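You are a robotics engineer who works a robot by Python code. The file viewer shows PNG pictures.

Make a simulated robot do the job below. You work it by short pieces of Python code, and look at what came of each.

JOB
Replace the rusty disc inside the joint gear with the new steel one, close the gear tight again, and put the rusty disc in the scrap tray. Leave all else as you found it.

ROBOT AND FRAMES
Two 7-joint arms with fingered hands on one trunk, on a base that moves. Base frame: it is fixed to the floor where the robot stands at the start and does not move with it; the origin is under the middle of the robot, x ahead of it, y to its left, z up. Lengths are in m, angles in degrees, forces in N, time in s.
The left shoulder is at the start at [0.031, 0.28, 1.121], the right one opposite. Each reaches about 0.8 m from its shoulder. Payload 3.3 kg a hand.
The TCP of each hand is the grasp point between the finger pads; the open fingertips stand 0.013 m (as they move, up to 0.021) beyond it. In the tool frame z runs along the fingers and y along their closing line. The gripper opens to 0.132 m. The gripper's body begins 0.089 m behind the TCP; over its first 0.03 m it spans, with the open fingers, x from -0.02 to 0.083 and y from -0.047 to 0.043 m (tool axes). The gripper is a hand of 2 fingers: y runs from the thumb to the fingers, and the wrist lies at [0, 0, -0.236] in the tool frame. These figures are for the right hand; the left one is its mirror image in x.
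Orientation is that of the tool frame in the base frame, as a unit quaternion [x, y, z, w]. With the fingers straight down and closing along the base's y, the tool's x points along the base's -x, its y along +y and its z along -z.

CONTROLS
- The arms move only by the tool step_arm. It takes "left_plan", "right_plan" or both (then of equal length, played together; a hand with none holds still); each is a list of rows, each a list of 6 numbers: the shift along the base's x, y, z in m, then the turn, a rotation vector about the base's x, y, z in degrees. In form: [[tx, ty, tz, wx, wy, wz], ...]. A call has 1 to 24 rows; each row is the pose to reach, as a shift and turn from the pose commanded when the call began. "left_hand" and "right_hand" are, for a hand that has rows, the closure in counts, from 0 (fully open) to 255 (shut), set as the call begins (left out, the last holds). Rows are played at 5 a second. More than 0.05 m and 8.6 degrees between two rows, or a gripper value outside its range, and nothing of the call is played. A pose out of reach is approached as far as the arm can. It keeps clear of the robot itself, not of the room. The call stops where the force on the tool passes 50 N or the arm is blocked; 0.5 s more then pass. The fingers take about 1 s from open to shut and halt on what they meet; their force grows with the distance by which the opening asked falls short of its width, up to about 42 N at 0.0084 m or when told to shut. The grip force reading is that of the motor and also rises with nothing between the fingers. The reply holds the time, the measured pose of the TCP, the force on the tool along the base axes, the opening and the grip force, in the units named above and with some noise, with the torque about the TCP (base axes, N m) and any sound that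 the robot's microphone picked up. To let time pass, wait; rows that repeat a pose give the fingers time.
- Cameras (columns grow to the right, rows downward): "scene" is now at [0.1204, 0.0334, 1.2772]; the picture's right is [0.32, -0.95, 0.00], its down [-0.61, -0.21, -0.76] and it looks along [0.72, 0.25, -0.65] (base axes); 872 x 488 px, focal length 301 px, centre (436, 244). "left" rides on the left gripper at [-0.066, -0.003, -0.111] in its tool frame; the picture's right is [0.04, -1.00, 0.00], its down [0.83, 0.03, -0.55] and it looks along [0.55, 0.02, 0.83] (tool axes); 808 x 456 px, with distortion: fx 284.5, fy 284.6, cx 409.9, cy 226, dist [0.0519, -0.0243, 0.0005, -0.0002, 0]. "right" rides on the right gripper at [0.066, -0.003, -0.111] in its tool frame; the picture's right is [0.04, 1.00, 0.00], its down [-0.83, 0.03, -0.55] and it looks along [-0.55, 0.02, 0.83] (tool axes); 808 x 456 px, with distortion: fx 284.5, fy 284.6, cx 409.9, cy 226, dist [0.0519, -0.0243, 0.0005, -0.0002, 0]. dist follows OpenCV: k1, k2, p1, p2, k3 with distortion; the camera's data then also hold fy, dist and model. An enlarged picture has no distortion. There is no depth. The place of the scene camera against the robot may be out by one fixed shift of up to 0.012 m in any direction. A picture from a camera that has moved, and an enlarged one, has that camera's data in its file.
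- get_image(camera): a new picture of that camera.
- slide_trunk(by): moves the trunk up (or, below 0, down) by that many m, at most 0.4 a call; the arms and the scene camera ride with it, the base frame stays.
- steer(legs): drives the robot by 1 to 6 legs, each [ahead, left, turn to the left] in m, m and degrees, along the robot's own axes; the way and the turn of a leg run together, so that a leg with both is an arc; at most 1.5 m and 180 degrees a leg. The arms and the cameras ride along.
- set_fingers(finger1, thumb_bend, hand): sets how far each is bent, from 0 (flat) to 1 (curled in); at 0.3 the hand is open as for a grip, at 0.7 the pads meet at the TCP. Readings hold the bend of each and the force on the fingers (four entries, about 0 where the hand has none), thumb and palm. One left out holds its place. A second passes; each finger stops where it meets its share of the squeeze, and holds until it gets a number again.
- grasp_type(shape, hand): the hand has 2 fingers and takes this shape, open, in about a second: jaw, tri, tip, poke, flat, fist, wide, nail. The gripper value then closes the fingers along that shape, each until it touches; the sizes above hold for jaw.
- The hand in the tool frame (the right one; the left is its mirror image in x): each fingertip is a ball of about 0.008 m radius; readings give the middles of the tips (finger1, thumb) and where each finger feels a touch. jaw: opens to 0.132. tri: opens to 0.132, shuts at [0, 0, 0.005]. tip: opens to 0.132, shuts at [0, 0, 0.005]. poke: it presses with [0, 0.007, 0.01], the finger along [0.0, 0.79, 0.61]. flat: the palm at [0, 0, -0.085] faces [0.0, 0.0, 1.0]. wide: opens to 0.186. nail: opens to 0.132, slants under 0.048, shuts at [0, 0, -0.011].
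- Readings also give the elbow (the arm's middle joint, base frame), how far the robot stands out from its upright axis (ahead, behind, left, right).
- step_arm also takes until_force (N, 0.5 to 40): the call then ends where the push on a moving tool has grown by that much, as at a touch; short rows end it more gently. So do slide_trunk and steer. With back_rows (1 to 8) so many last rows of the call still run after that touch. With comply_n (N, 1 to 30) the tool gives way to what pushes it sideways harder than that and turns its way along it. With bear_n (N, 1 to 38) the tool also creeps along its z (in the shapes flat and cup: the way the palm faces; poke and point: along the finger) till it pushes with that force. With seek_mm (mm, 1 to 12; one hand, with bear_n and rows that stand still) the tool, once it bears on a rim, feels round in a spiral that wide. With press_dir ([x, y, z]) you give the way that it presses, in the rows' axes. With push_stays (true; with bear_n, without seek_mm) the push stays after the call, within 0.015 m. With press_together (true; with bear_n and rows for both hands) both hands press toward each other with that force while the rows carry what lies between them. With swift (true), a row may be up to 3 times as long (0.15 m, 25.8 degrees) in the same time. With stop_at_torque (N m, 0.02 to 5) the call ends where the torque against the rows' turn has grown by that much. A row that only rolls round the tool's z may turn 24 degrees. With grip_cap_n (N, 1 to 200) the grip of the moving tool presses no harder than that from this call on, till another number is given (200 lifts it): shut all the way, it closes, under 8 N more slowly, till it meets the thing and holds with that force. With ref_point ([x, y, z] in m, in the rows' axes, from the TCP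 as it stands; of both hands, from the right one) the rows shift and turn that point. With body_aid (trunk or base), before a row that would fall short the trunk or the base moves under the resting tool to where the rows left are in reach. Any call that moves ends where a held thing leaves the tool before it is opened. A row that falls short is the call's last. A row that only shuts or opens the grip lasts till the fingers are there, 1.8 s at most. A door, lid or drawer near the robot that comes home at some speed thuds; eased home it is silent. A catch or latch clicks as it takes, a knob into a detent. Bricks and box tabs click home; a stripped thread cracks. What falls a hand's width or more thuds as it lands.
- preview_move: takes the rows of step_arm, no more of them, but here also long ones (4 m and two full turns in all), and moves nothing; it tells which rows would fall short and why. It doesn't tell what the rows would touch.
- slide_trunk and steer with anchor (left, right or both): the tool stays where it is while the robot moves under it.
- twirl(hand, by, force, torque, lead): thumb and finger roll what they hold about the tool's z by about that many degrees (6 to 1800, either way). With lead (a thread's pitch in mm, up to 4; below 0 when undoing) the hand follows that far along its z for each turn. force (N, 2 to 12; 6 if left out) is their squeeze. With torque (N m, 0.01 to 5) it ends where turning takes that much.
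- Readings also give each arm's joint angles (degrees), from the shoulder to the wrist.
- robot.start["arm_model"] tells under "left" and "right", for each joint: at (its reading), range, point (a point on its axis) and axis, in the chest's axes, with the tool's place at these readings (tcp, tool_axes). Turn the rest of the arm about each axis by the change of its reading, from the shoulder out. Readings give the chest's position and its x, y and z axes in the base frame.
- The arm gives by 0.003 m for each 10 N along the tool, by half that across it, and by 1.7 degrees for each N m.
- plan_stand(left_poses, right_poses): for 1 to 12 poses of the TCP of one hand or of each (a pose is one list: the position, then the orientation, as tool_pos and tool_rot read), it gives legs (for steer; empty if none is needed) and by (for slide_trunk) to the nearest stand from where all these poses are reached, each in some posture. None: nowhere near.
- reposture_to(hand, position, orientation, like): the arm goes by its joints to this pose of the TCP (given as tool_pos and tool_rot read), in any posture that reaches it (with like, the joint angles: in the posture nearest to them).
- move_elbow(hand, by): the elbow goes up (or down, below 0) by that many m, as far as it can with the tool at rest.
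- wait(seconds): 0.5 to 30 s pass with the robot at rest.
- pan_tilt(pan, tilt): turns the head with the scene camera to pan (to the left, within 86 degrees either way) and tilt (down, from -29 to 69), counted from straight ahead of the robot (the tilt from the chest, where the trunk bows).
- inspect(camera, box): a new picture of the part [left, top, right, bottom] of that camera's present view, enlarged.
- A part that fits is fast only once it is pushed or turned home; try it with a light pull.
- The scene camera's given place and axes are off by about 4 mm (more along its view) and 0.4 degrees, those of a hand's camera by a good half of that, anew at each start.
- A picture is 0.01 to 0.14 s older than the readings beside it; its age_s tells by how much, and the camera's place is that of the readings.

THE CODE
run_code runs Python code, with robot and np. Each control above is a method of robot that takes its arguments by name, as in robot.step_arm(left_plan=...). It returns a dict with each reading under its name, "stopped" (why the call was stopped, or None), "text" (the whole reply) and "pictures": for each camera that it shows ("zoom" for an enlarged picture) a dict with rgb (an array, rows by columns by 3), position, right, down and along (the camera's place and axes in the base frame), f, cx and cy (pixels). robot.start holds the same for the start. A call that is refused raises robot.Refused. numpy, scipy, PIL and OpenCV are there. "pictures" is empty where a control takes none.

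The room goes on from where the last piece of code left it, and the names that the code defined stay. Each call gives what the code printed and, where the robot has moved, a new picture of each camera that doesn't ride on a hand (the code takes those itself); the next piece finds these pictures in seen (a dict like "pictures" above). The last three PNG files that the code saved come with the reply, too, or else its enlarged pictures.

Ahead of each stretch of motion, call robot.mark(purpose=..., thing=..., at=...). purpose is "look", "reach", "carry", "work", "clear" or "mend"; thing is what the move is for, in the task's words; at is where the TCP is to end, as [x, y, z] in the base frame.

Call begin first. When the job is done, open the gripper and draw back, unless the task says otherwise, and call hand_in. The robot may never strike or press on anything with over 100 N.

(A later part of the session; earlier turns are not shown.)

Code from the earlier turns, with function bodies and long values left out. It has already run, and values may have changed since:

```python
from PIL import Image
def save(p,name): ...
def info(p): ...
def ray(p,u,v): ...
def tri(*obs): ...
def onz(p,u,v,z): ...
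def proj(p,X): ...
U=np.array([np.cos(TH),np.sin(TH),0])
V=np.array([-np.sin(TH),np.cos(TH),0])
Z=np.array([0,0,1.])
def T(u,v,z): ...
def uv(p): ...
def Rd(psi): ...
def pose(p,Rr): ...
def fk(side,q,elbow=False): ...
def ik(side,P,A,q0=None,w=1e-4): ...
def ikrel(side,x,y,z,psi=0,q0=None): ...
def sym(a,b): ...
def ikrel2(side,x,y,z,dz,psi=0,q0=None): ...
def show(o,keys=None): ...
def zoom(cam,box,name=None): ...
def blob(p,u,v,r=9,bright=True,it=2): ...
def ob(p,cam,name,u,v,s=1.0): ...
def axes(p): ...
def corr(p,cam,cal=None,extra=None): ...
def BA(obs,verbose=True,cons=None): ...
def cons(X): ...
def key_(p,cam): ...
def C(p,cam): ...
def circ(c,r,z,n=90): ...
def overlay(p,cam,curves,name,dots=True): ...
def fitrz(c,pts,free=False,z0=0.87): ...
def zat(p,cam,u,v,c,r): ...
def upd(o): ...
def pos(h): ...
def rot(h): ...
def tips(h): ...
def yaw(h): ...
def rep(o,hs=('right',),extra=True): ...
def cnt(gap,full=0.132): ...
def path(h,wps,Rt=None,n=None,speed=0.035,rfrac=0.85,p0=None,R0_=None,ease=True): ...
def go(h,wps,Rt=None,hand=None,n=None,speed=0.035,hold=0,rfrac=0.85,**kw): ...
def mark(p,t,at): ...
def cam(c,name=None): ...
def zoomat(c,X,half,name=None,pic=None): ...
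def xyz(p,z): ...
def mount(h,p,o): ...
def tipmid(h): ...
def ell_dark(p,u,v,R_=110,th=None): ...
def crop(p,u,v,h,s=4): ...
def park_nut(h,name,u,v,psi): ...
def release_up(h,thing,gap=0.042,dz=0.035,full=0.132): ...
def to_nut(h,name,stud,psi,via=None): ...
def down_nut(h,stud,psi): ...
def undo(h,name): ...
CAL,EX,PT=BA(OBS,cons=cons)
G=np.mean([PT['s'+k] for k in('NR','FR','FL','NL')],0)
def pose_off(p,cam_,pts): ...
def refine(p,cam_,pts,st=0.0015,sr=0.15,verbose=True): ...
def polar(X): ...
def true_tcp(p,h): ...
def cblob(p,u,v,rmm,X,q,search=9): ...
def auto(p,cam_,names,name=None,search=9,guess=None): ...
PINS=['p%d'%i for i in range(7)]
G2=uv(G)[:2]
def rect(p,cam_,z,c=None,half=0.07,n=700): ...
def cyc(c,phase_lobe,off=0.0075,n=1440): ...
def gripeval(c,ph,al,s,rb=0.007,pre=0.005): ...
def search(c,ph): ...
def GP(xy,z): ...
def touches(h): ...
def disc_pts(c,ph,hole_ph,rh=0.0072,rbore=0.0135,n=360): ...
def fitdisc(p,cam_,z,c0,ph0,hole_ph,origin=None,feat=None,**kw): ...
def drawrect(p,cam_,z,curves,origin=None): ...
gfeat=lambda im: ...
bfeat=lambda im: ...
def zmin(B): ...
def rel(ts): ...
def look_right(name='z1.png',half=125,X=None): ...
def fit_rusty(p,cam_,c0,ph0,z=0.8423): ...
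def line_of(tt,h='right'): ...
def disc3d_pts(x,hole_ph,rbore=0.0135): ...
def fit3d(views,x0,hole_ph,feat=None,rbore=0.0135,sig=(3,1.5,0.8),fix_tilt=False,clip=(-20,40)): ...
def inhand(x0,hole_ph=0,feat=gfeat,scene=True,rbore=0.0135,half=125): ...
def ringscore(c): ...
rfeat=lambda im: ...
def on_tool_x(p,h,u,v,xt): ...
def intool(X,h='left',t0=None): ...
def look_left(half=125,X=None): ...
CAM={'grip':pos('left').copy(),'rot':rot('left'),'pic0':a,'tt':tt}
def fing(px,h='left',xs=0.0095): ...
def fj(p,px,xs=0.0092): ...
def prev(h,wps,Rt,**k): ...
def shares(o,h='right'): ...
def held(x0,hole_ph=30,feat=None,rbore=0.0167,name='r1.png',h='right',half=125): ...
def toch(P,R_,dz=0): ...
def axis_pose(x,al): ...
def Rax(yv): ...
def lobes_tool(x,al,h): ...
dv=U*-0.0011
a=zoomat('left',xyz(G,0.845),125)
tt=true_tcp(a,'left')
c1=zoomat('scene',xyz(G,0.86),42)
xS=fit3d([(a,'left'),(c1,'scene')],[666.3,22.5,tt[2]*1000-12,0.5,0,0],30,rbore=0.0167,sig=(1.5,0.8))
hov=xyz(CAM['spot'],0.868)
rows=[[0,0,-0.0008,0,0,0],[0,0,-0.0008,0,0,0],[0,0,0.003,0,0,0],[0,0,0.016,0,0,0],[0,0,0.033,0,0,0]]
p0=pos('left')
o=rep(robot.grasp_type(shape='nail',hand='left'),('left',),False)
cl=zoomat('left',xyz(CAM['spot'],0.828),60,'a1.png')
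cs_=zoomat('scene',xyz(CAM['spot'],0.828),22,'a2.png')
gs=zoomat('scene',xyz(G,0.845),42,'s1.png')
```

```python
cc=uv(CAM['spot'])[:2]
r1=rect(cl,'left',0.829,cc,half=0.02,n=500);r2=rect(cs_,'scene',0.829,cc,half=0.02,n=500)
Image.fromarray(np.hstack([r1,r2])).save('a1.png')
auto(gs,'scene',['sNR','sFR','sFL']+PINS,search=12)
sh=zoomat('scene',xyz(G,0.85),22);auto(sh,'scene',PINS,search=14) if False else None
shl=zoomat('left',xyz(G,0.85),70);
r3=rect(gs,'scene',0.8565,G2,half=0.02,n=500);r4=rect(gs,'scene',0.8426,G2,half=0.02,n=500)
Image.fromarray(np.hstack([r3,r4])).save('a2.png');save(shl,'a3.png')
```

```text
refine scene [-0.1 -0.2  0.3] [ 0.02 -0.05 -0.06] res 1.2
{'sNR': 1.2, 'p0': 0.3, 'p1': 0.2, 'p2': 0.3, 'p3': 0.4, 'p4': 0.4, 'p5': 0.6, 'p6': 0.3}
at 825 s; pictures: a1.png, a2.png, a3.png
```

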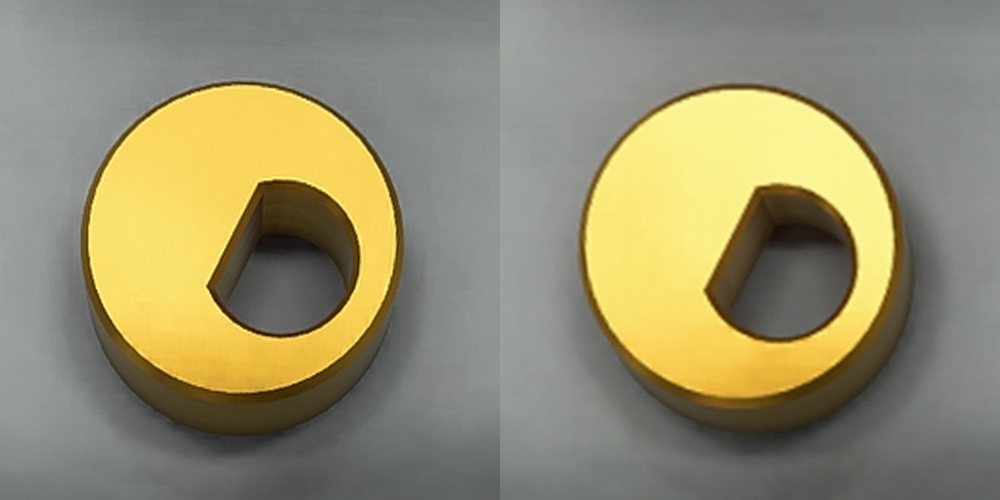

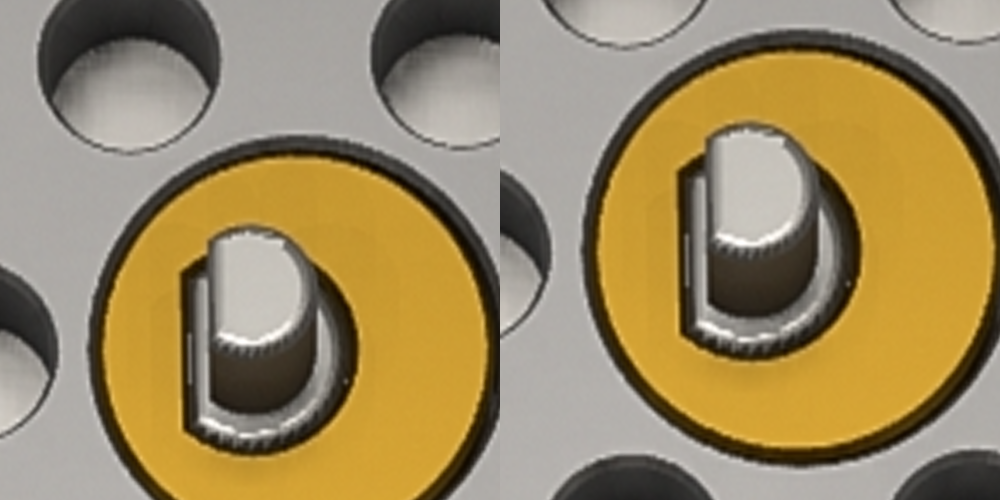

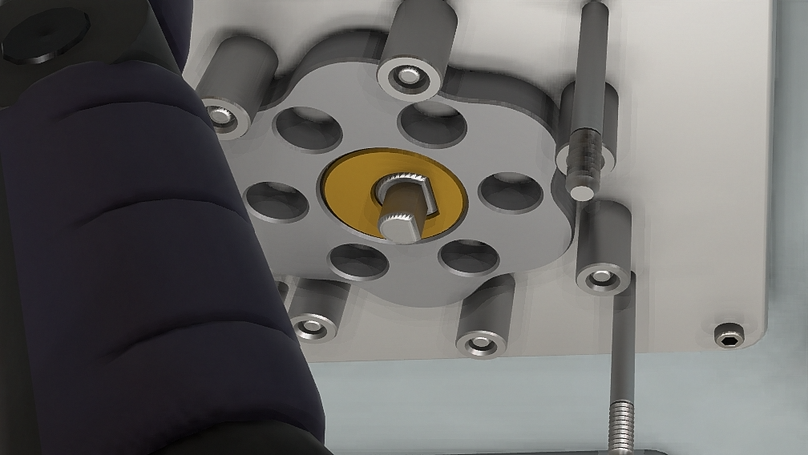

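```python
cg=T(0.5536,0.0893,0.8225)
mark('reach','upper brass cam of the joint gear',xyz(cg,0.824))
o=go('left',[xyz(cg,0.848),xyz(cg,0.836)],Rd(197),hand=cnt(0.038),n=5,hold=1,grip_cap_n=6)
cl=zoomat('left',xyz(cg,0.828),70,'a1.png')
print([uv(t_) for t_ in tips('left')])
r1=rect(cl,'left',0.829,uv(pos('left'))[:2],half=0.02,n=500);Image.fromarray(r1).save('a2.png')
```

```text
t 826.8 stopped: None
  > left joints allow a turn about the tool's z of: [290.0, -50.0]
  > stops so far: 2, the hardest at 76 N
  left uvz [0.5525 0.0892 0.8348] yaw -162.8 zaxis [-0.004  0.001 -1.   ] F [-0.1, 0.0, -0.5] Tq [-0.03, -0.01, 0.02] gap 0.0519 grip 0.9 [0.1, 0.0, 0.0, 0.0, 0.1, 0.1]
    tips [[-0.0004, 0.0292, -0.0116], [0.0006, -0.0362, -0.0056]] q [110.0, -2.6, -105.8, 119.7, -67.2, 7.2, 121.5]
[array([0.5523, 0.0599, 0.8464]), array([0.553 , 0.1254, 0.8404])]
at 827 s; pictures: scene, a1.png, a2.png
```

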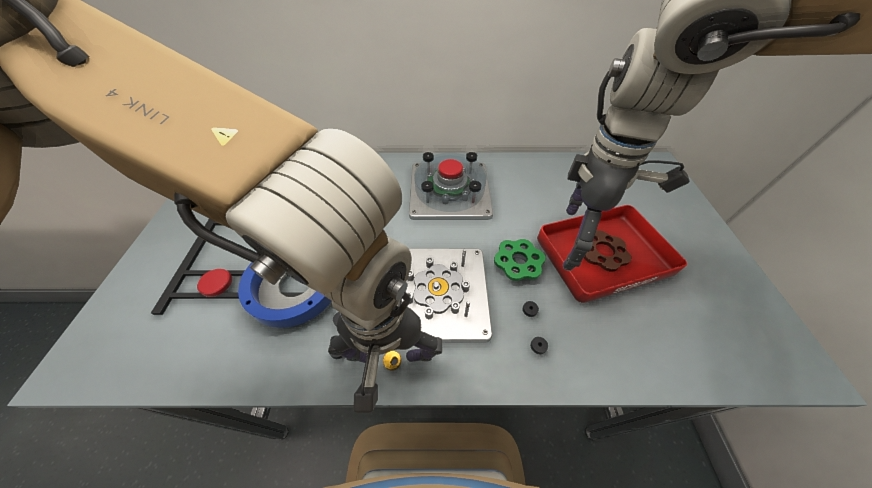

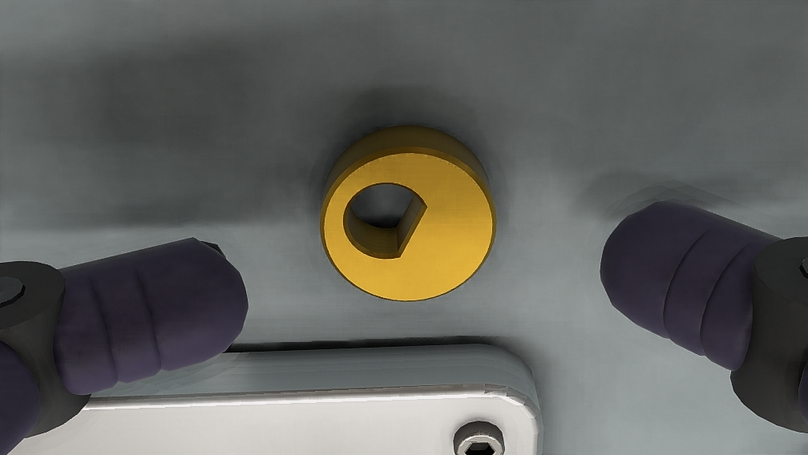

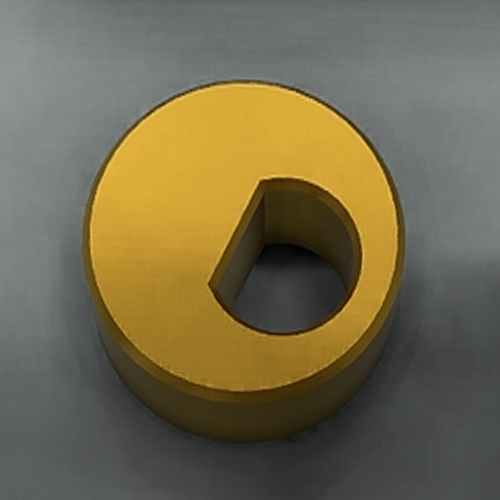

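```python
o=go('left',[T(0.5540,0.0895,0.8305),T(0.5540,0.0895,0.8195)],Rd(197),n=9,until_force=2.5)
print(touches('left'),[uv(t_) for t_ in tips('left')],shares(o,'left'))
cl=zoomat('left',xyz(cg,0.828),70,'a1.png')
r1=rect(cl,'left',0.829,uv(pos('left'))[:2],half=0.02,n=500);Image.fromarray(r1).save('a2.png')
cs_=zoomat('scene',xyz(CAM['spot'],0.828),24,'a3.png')
```

```text
t 829.4 stopped: None
  > left joints allow a turn about the tool's z of: [290.0, -50.0]
  > stops so far: 2, the hardest at 76 N
  left uvz [0.5542 0.0872 0.8192] yaw -163.3 zaxis [ 0.003  0.004 -1.   ] F [-0.5, 0.7, 0.3] Tq [-0.02, -0.01, 0.01] gap 0.0383 grip 0.1 [0.1, 0.1, 0.2, 0.0, 0.0, 0.1]
    tips [[-0.0003, 0.0267, -0.0108], [-0.0004, -0.0265, -0.0108]] q [107.9, -3.7, -107.7, 118.7, -66.8, 4.5, 120.5]
[] [array([0.5537, 0.0604, 0.8299]), array([0.5539, 0.1136, 0.8301])] [ 0.6 -0.3]
at 829 s; pictures: scene, a1.png, a2.png, a3.png
```

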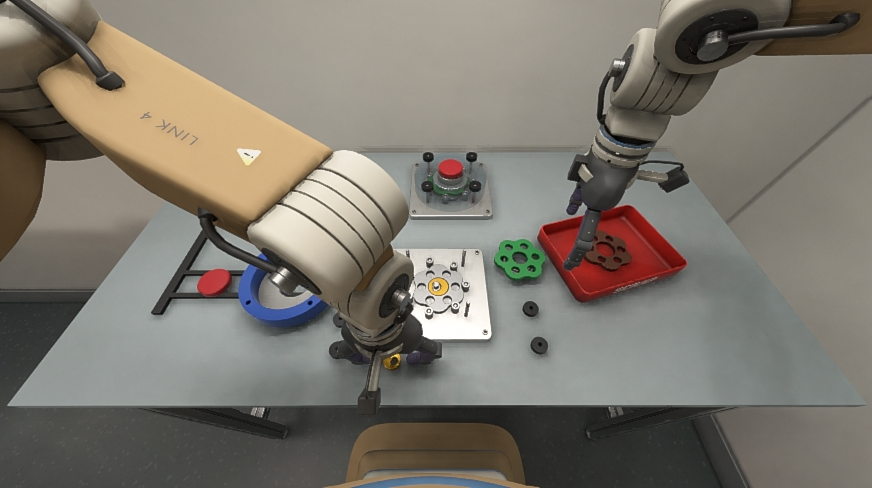

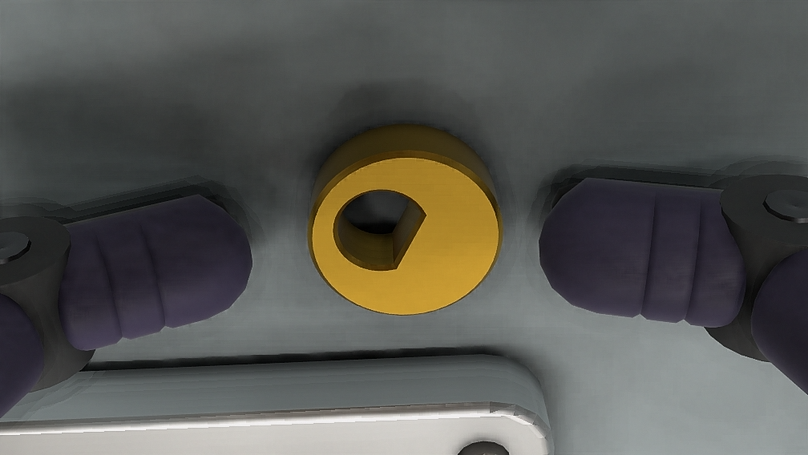

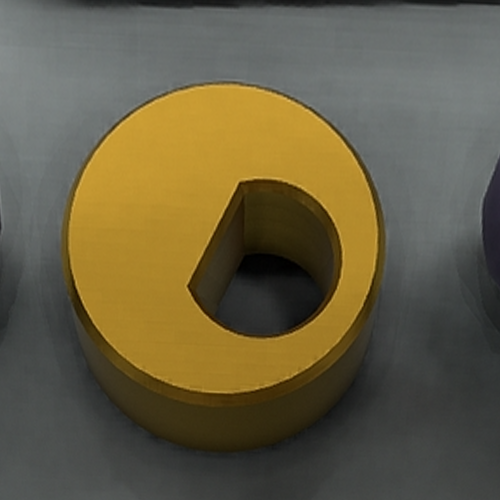

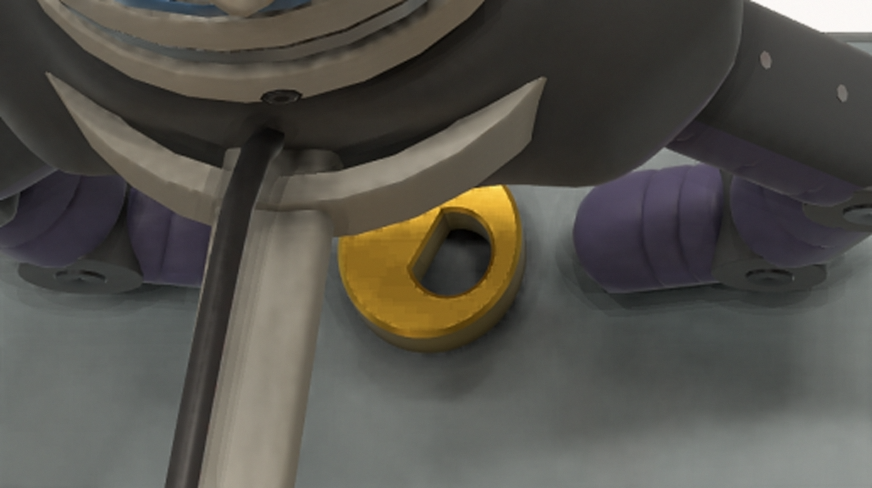

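```python
dv=V*0.0016+U*0.0005
o=rep(robot.step_arm(left_plan=[[*(dv*0.6-Z*0.001),0,0,0]]+[[*(dv-Z*0.0015),0,0,0]]*3,bear_n=3),('left',))
print(touches('left'),[uv(t_) for t_ in tips('left')],shares(o,'left'))
o=rep(robot.step_arm(left_plan=[[0,0,0,0,0,0]]*5,left_hand=cnt(0.008),grip_cap_n=10,bear_n=3),('left',))
print(touches('left'),[uv(t_) for t_ in tips('left')],shares(o,'left'))
cl=zoomat('left',xyz(cg,0.828),70,'a1.png')
r1=rect(cl,'left',0.829,uv(pos('left'))[:2],half=0.02,n=500);Image.fromarray(r1).save('a2.png')
```

```text
t 830.6 stopped: None
  > left_mean force: [0.23, -0.21, 2.11]
  > left_touch: [[-0.0021, 0.0218, -0.0033], [-0.0005, -0.0269, -0.0028]]
  > right_mean force: [0.41, 0.01, 0.03]
  > left joints allow a turn about the tool's z of: [290.0, -50.0]
  > stops so far: 2, the hardest at 76 N
  left uvz [0.5554 0.0888 0.8178] yaw -163.3 zaxis [ 0.004  0.001 -1.   ] F [0.6, 0.0, 1.4] Tq [-0.03, 0.0, 0.01] gap 0.0384 grip 0.1 [2.3, 0.0, 0.0, 0.0, 0.6, 0.0]
    tips [[-0.0003, 0.0267, -0.0108], [-0.0004, -0.0265, -0.0108]] q [107.5, -3.3, -108.1, 118.7, -66.7, 3.9, 120.1]
[array([0.5532, 0.067 , 0.8211]), array([0.5551, 0.1157, 0.8206])] [array([0.5549, 0.0621, 0.8286]), array([0.5551, 0.1153, 0.8286])] [1.6 0.5]
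t 832.1 stopped: None
  > left_mean force: [0.04, -0.07, 2.27]
  > left_touch: [[-0.0001, 0.012, -0.0092], [-0.001, -0.0139, -0.0121]]
  > right_mean force: [0.13, 0.13, -0.06]
  > left joints allow a turn about the tool's z of: [290.0, -50.0]
  > stops so far: 2, the hardest at 76 N
  left uvz [0.5555 0.0893 0.8175] yaw -163.3 zaxis [ 0.005  0.003 -1.   ] F [0.2, -0.2, 1.0] Tq [-0.02, -0.02, 0.02] gap 0.0209 grip 4.7 [5.3, 0.0, 0.0, 0.0, 4.4, 0.0]
    tips [[0.0004, 0.0171, -0.0108], [-0.0002, -0.021, -0.0112]] q [107.4, -3.3, -108.2, 118.7, -66.7, 3.9, 120.2]
[array([0.5553, 0.0773, 0.8267]), array([0.5545, 0.1032, 0.8296])] [array([0.5557, 0.0722, 0.8282]), array([0.5553, 0.1103, 0.8288])] [1.9 0.4]
at 832 s; pictures: scene, a1.png, a2.png
```

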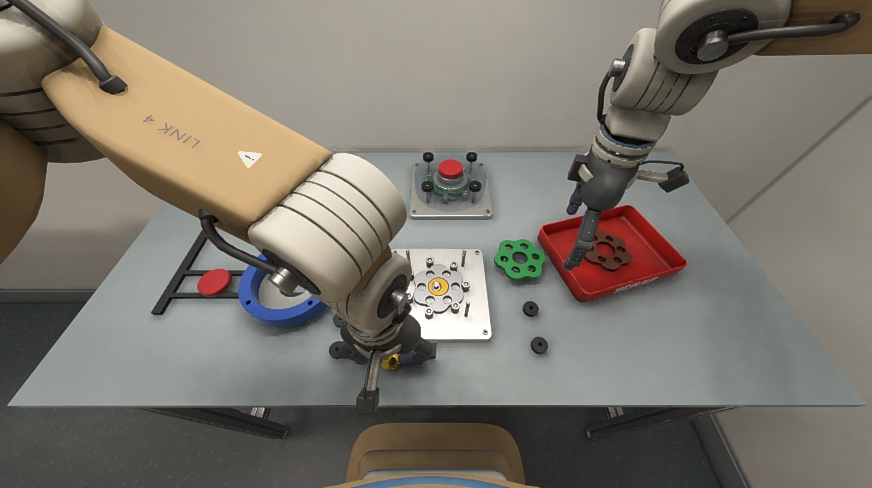

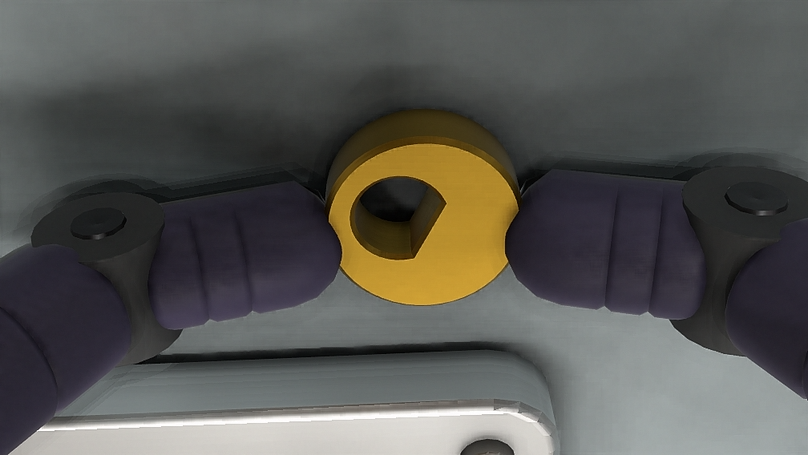

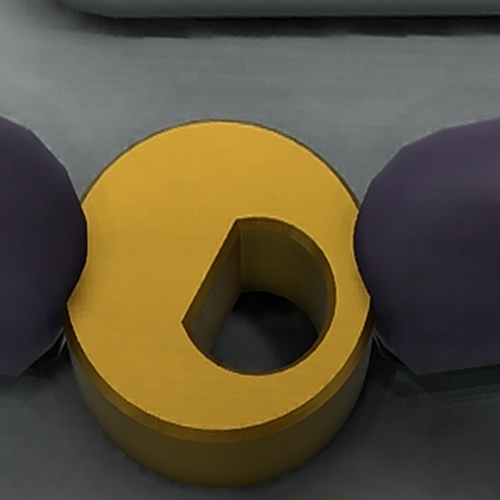

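```python
o=rep(robot.step_arm(left_plan=[[0,0,0,0,0,0]]*4,left_hand=255,grip_cap_n=12),('left',))
print(touches('left'),[uv(t_) for t_ in tips('left')],shares(o,'left'))
cl=zoomat('left',xyz(cg,0.828),70,'a1.png')
r1=rect(cl,'left',0.829,uv(pos('left'))[:2],half=0.02,n=500)
mark('carry','upper brass cam of the joint gear',GP(np.array([0,0.0035]),0.845))
o=rep(robot.step_arm(left_plan=[[0,0,z,0,0,0] for z in(0.003,0.008,0.014)]),('left',))
print(touches('left'),[uv(t_) for t_ in tips('left')],shares(o,'left'))
cl2=zoomat('left',pos('left')+Z*0.0105,70,'a3.png')
r2=rect(cl2,'left',pos('left')[2]+0.0115,uv(pos('left'))[:2],half=0.02,n=500);Image.fromarray(np.hstack([r1,r2])).save('a2.png')
```

```text
t 833.1 stopped: None
  > left_mean force: [0.07, 0.4, 1.64]
  > left_touch: [[-0.0013, 0.0125, -0.0087], [-0.001, -0.0131, -0.0124]]
  > right_mean force: [-0.18, -0.09, -0.33]
  > left joints allow a turn about the tool's z of: [290.0, -50.0]
  > stops so far: 2, the hardest at 76 N
  left uvz [0.5555 0.0892 0.8175] yaw -163.3 zaxis [ 0.005  0.003 -1.   ] F [0.3, 0.0, 2.0] Tq [0.0, 0.03, -0.04] gap 0.0206 grip 4.7 [5.4, 0.1, 0.0, 0.0, 4.0, 0.0]
    tips [[0.0004, 0.0171, -0.0108], [-0.0002, -0.021, -0.0112]] q [107.4, -3.3, -108.2, 118.8, -66.7, 3.8, 120.2]
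[array([0.554 , 0.0767, 0.8262]), array([0.5545, 0.1023, 0.8299])] [array([0.5557, 0.0721, 0.8282]), array([0.5553, 0.1102, 0.8288])] [0.7 1. ]
t 834.1 stopped: None
  > left_touch: [[-0.0013, 0.011, -0.0111], [-0.0006, -0.0137, -0.011]]
  > left joints allow a turn about the tool's z of: [290.0, -50.0]
  > stops so far: 2, the hardest at 76 N
  left uvz [0.556  0.0896 0.8303] yaw -163.3 zaxis [ 0.003  0.004 -1.   ] F [0.6, 0.2, -0.1] Tq [0.0, 0.01, 0.02] gap 0.0201 grip 5.2 [4.2, 0.0, 0.1, 0.0, 4.3, 0.0]
    tips [[0.0004, 0.0171, -0.0108], [0.0, -0.0205, -0.0106]] q [109.1, -2.8, -106.4, 119.4, -67.4, 5.9, 120.7]
[array([0.5546, 0.0785, 0.8414]), array([0.5554, 0.1032, 0.8413])] [array([0.5563, 0.0724, 0.841 ]), array([0.5561, 0.11  , 0.841 ])] [-0.1  0. ]
at 834 s; pictures: scene, a1.png, a3.png, a2.png
```

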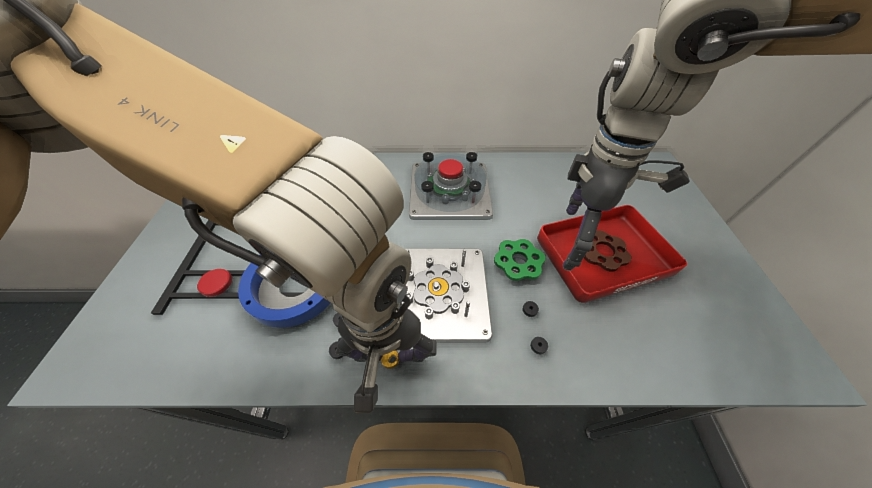

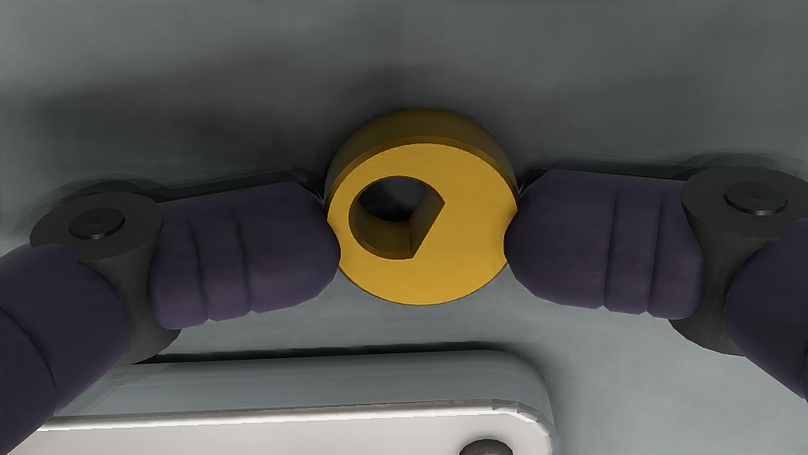

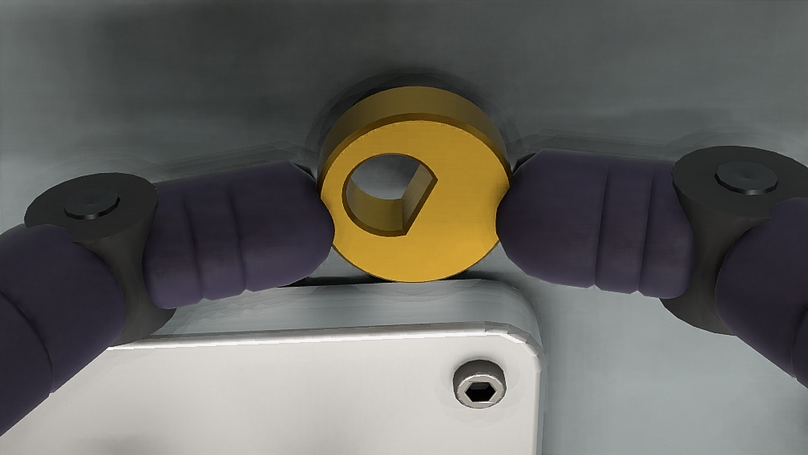

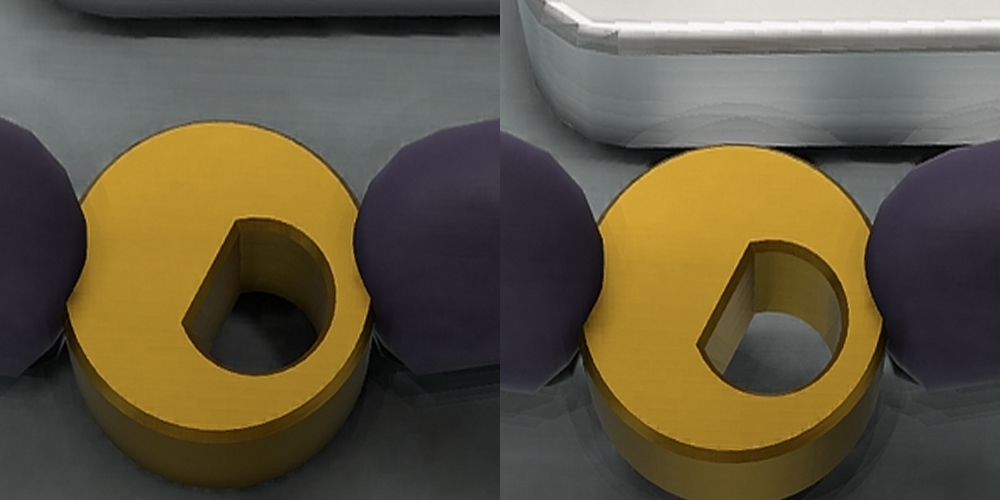

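```python
p0=pos('left');hov=GP(np.array([0.0029,0.0023]),0.8525)
wps=[xyz(p0+(hov-p0)*0.02,0.862),xyz(p0+(hov-p0)*0.2,0.888),xyz(p0+(hov-p0)*0.65,0.896),xyz(p0+(hov-p0)*0.97,0.886),xyz(hov,0.870),hov]
rows=path('left',wps,Rd(224.4),n=15,rfrac=0.7);rows+=[rows[-1]]
print(robot.preview_move(left_plan=rows)['text'][:80])
o=rep(robot.step_arm(left_plan=rows),('left',))
print(touches('left'))
def camview(name='a1.png'):
    a=zoomat('left',xyz(G,0.85),135);auto(a,'left',['sNR','sFR','sNL','sFL']+PINS,search=12);tt=true_tcp(a,'left');print('true tcp',uv(tt)-np.r_[G2,0])
    z=zoomat('left',xyz(G,0.855),50);EX[key_(z,'left')]=EX[key_(a,'left')]
    save(a,'a3.png');save(z,name);return a,z,tt
a,z,tt=camview()
ztop=tt[2]+0.0105
Image.fromarray(np.hstack([rect(z,'left',ztop,G2,half=0.02,n=500),rect(z,'left',0.8513,G2,half=0.02,n=500)])).save('a2.png');print(ztop)
```

```text
every row is in reach
left fingertips at the last pose, as now bent (base frame)
t 837.7 stopped: None
  > left_touch: [[-0.0029, 0.0111, -0.0101], [-0.0007, -0.0144, -0.011]]
  > left joints allow a turn about the tool's z of: [50.0, -60.0]
  > stops so far: 2, the hardest at 76 N
  left uvz [0.6692 0.0285 0.8508] yaw -135.4 zaxis [ 0.004  0.    -1.   ] F [-0.6, -0.5, -0.6] Tq [-0.01, 0.0, -0.03] gap 0.0201 grip 5.1 [4.6, 0.0, 0.0, 0.1, 4.5, 0.0]
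    tips [[0.0004, 0.0171, -0.0108], [0.0, -0.0205, -0.0106]] q [111.9, -13.3, -112.8, 80.1, -65.9, 22.6, 121.8]
[array([0.6717, 0.0173, 0.8609]), array([0.6618, 0.0409, 0.8618])]
refine left [-0.7 -1.1  2.6] [ 0.05 -0.06 -0.06] res 1.44
{'p0': 1.3, 'p2': 0.5, 'p3': 0.8, 'p4': 1.1, 'p5': 2.0, 'p6': 0.5}
true tcp [0.0023 0.0012 0.8535]
0.8639600676013224
at 838 s; pictures: scene, a3.png, a1.png, a2.png
```

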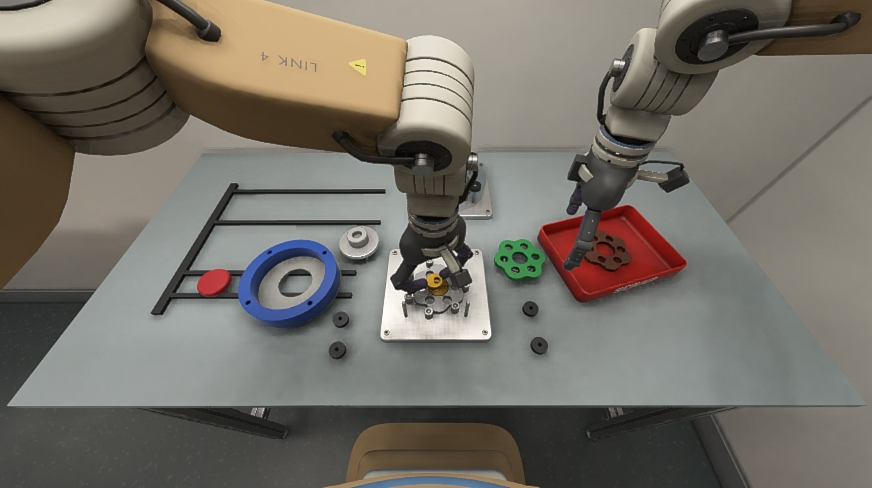

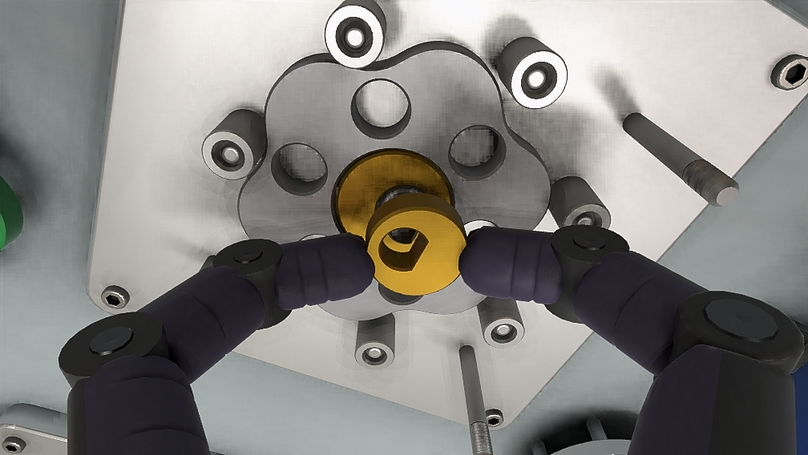

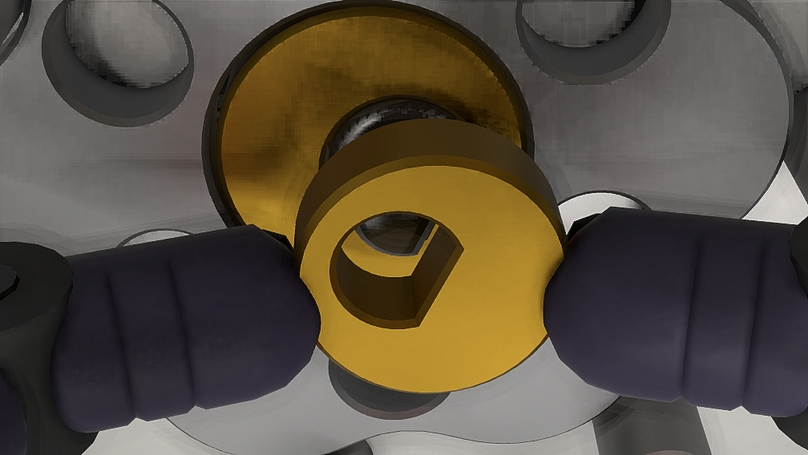

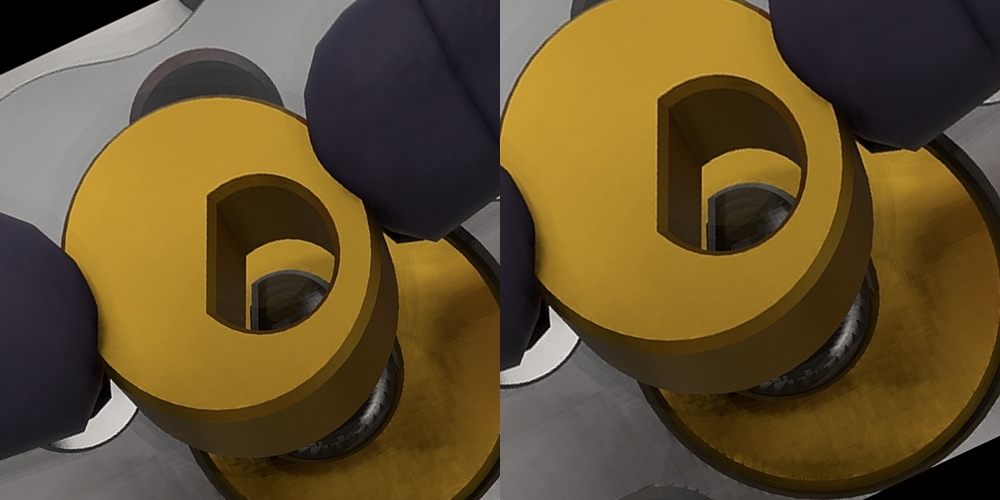

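```python
dv=U*0.0003+V*0.0009-Z*0.003
o=rep(robot.step_arm(left_plan=[[*(dv*0.6),0,0,0],[*dv,0,0,0]]),('left',))
a,z,tt=camview()
ztop=tt[2]+0.0105
Image.fromarray(np.hstack([rect(z,'left',ztop,G2,half=0.02,n=500),rect(z,'left',0.8513,G2,half=0.02,n=500)])).save('a2.png');print(ztop)
```

```text
t 838.4 stopped: None
  > left_touch: [[-0.0016, 0.0107, -0.0095], [-0.0018, -0.014, -0.0113]]
  > left joints allow a turn about the tool's z of: [50.0, -60.0]
  > stops so far: 2, the hardest at 76 N
  left uvz [0.6692 0.0297 0.8491] yaw -135.4 zaxis [ 0.004 -0.002 -1.   ] F [-0.3, -0.1, -0.9] Tq [0.03, -0.02, 0.02] gap 0.0201 grip 5.7 [4.4, 0.1, 0.0, 0.1, 4.6, 0.1]
    tips [[0.0004, 0.0171, -0.0108], [0.0, -0.0205, -0.0106]] q [111.5, -13.2, -113.0, 80.1, -65.7, 22.3, 121.8]
refine left [-1.  -0.3  0.9] [ 0.07 -0.17  0.07] res 2.16
{'sNL': 2.3, 'p0': 1.8, 'p2': 0.2, 'p3': 0.4, 'p4': 0.9, 'p6': 1.4}
true tcp [0.0022 0.0033 0.8502]
0.8607326570022502
at 838 s; pictures: scene, a3.png, a1.png, a2.png
```

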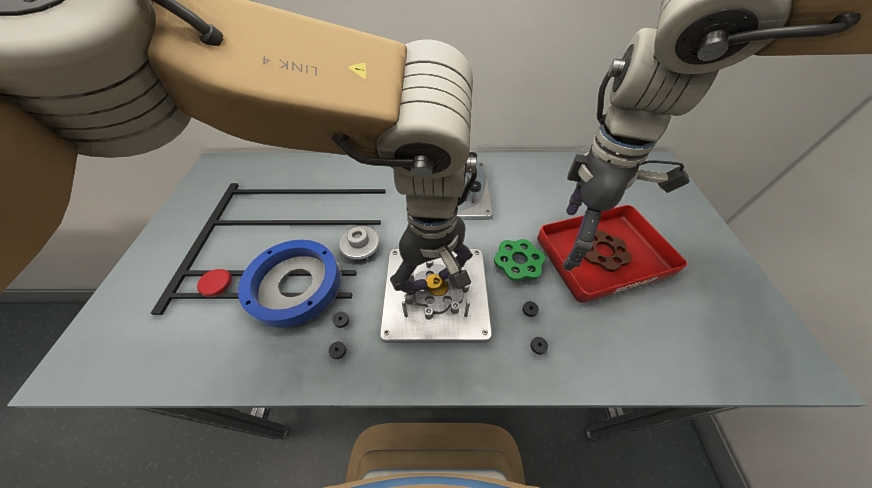

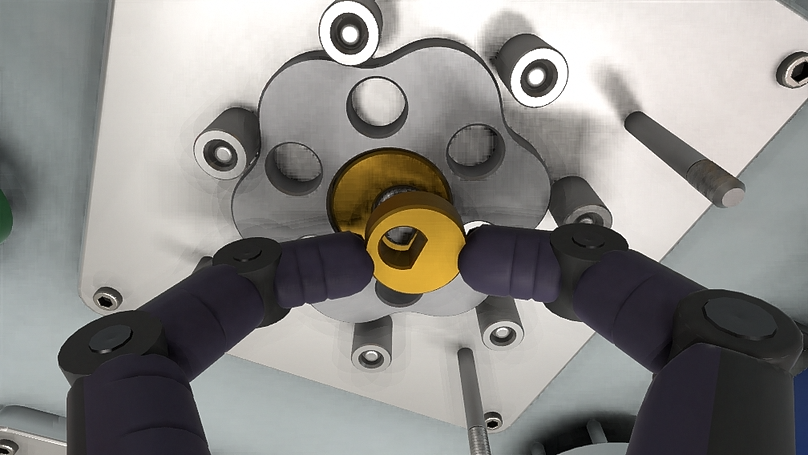

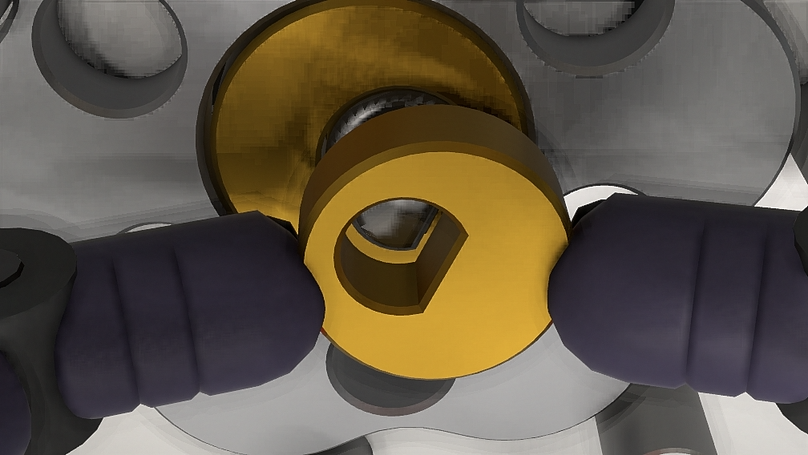

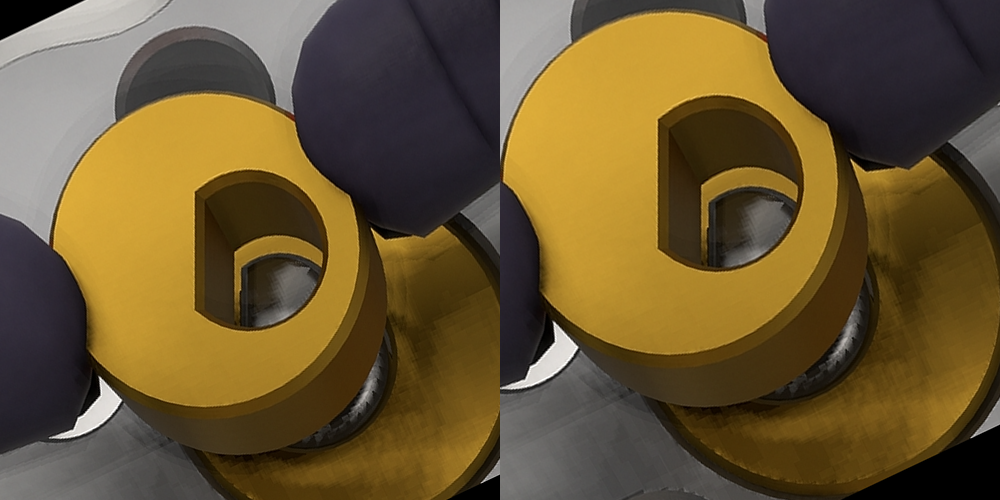

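```python
o=rep(robot.step_arm(left_plan=[[0,0,-z,0,0,0] for z in np.linspace(0.0015,0.0105,7)],until_force=2.5),('left',))
print(touches('left'),shares(o,'left'))
a,z,tt=camview()
zr=zoomat('right',xyz(G,0.85),45,'a2.png')
```

```text
t 839.9 stopped: stopped in row 5 (left hand): the force on the tool changed by as much as was asked; the commanded pose now lies on the row's line, as far along as the tool got
  > left_touch: [[-0.0016, 0.011, -0.0086], [-0.0019, -0.0138, -0.0114]]
  > left joints allow a turn about the tool's z of: [50.0, -60.0]
  > stops so far: 2, the hardest at 76 N
  > stopped in row 5 (left hand): the force on the tool changed by as much as was asked; the commanded pose now lies on the row's line, as far along as the tool got
  left uvz [0.6693 0.0297 0.8451] yaw -135.4 zaxis [ 0.004 -0.002 -1.   ] F [0.2, 0.0, -0.4] Tq [-0.01, 0.03, 0.01] gap 0.0201 grip 5.3 [5.1, 0.1, 0.1, 0.1, 5.3, 0.0]
    tips [[0.0004, 0.0171, -0.0108], [0.0, -0.0205, -0.0106]] q [111.0, -13.3, -113.2, 79.9, -65.7, 21.8, 121.7]
[array([0.673 , 0.0192, 0.8537]), array([0.6612, 0.0411, 0.8564])] [-0.6  0.2]
refine left [-0.  -1.5  0.8] [ 0.03 -0.06 -0.04] res 1.32
{'p0': 1.3, 'p2': 0.8, 'p3': 0.4, 'p4': 0.9, 'p6': 0.5}
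true tcp [0.0031 0.002  0.846 ]
at 840 s; pictures: scene, a3.png, a1.png, a2.png
```

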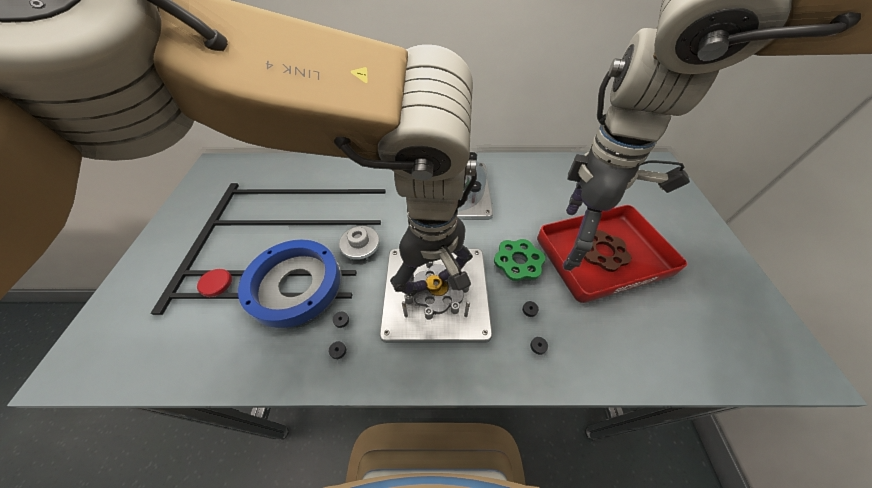

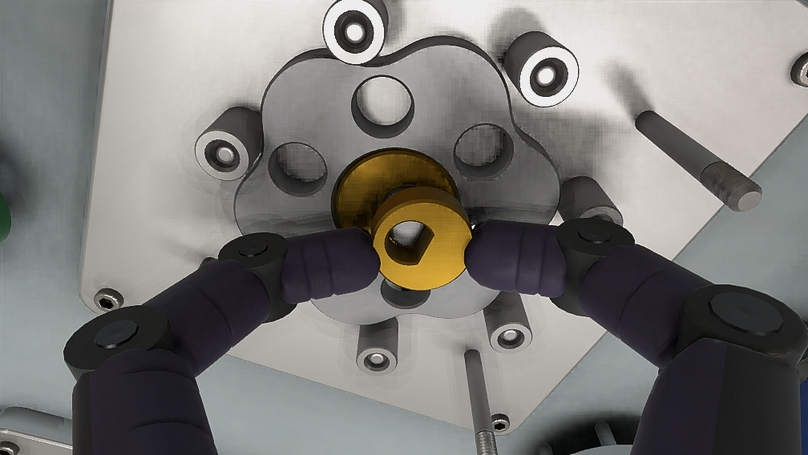

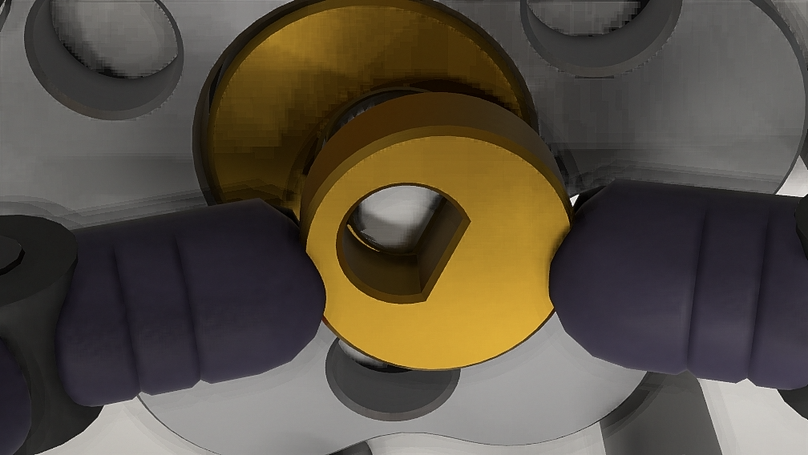

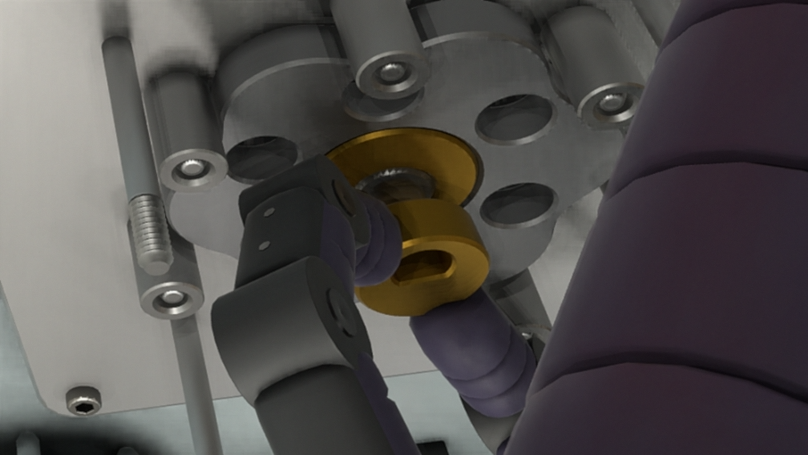

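```python
mark('work','upper brass cam of the joint gear',pos('left')-Z*0.005)
o=rep(robot.step_arm(left_plan=[[0,0,-z,0,0,0] for z in (0.001,0.002,0.0025,0.0025,0.0025)]),('left',))
print(touches('left'),shares(o,'left'))
a,z,tt=camview()
zr=zoomat('right',xyz(G,0.85),45,'a2.png')
```

```text
t 840.9 stopped: None
  > left_mean force: [-0.25, 0.46, 0.27]
  > left_touch: [[-0.0021, 0.0108, -0.0104], [-0.0008, -0.014, -0.0108]]
  > right_mean force: [-0.13, -0.15, 0.26]
  > left joints allow a turn about the tool's z of: [50.0, -60.0]
  > stops so far: 2, the hardest at 76 N
  left uvz [0.6701 0.0302 0.8442] yaw -135.4 zaxis [ 0.004 -0.002 -1.   ] F [-0.1, -0.2, 0.1] Tq [-0.02, 0.01, 0.03] gap 0.0201 grip 5.8 [5.0, 0.0, 0.0, 0.1, 5.2, 0.0]
    tips [[0.0004, 0.0171, -0.0108], [0.0, -0.0205, -0.0106]] q [110.6, -13.4, -113.4, 79.8, -65.5, 21.6, 121.7]
[array([0.6732, 0.0197, 0.8546]), array([0.6629, 0.0423, 0.855 ])] [ 0.3 -0.1]
refine left [-0.3 -0.2  1.6] [ 0.06 -0.06 -0.  ] res 1.32
{'p0': 1.3, 'p2': 0.7, 'p3': 0.4, 'p4': 0.9, 'p6': 0.4}
true tcp [0.0036 0.0039 0.8459]
at 841 s; pictures: scene, a3.png, a1.png, a2.png
```

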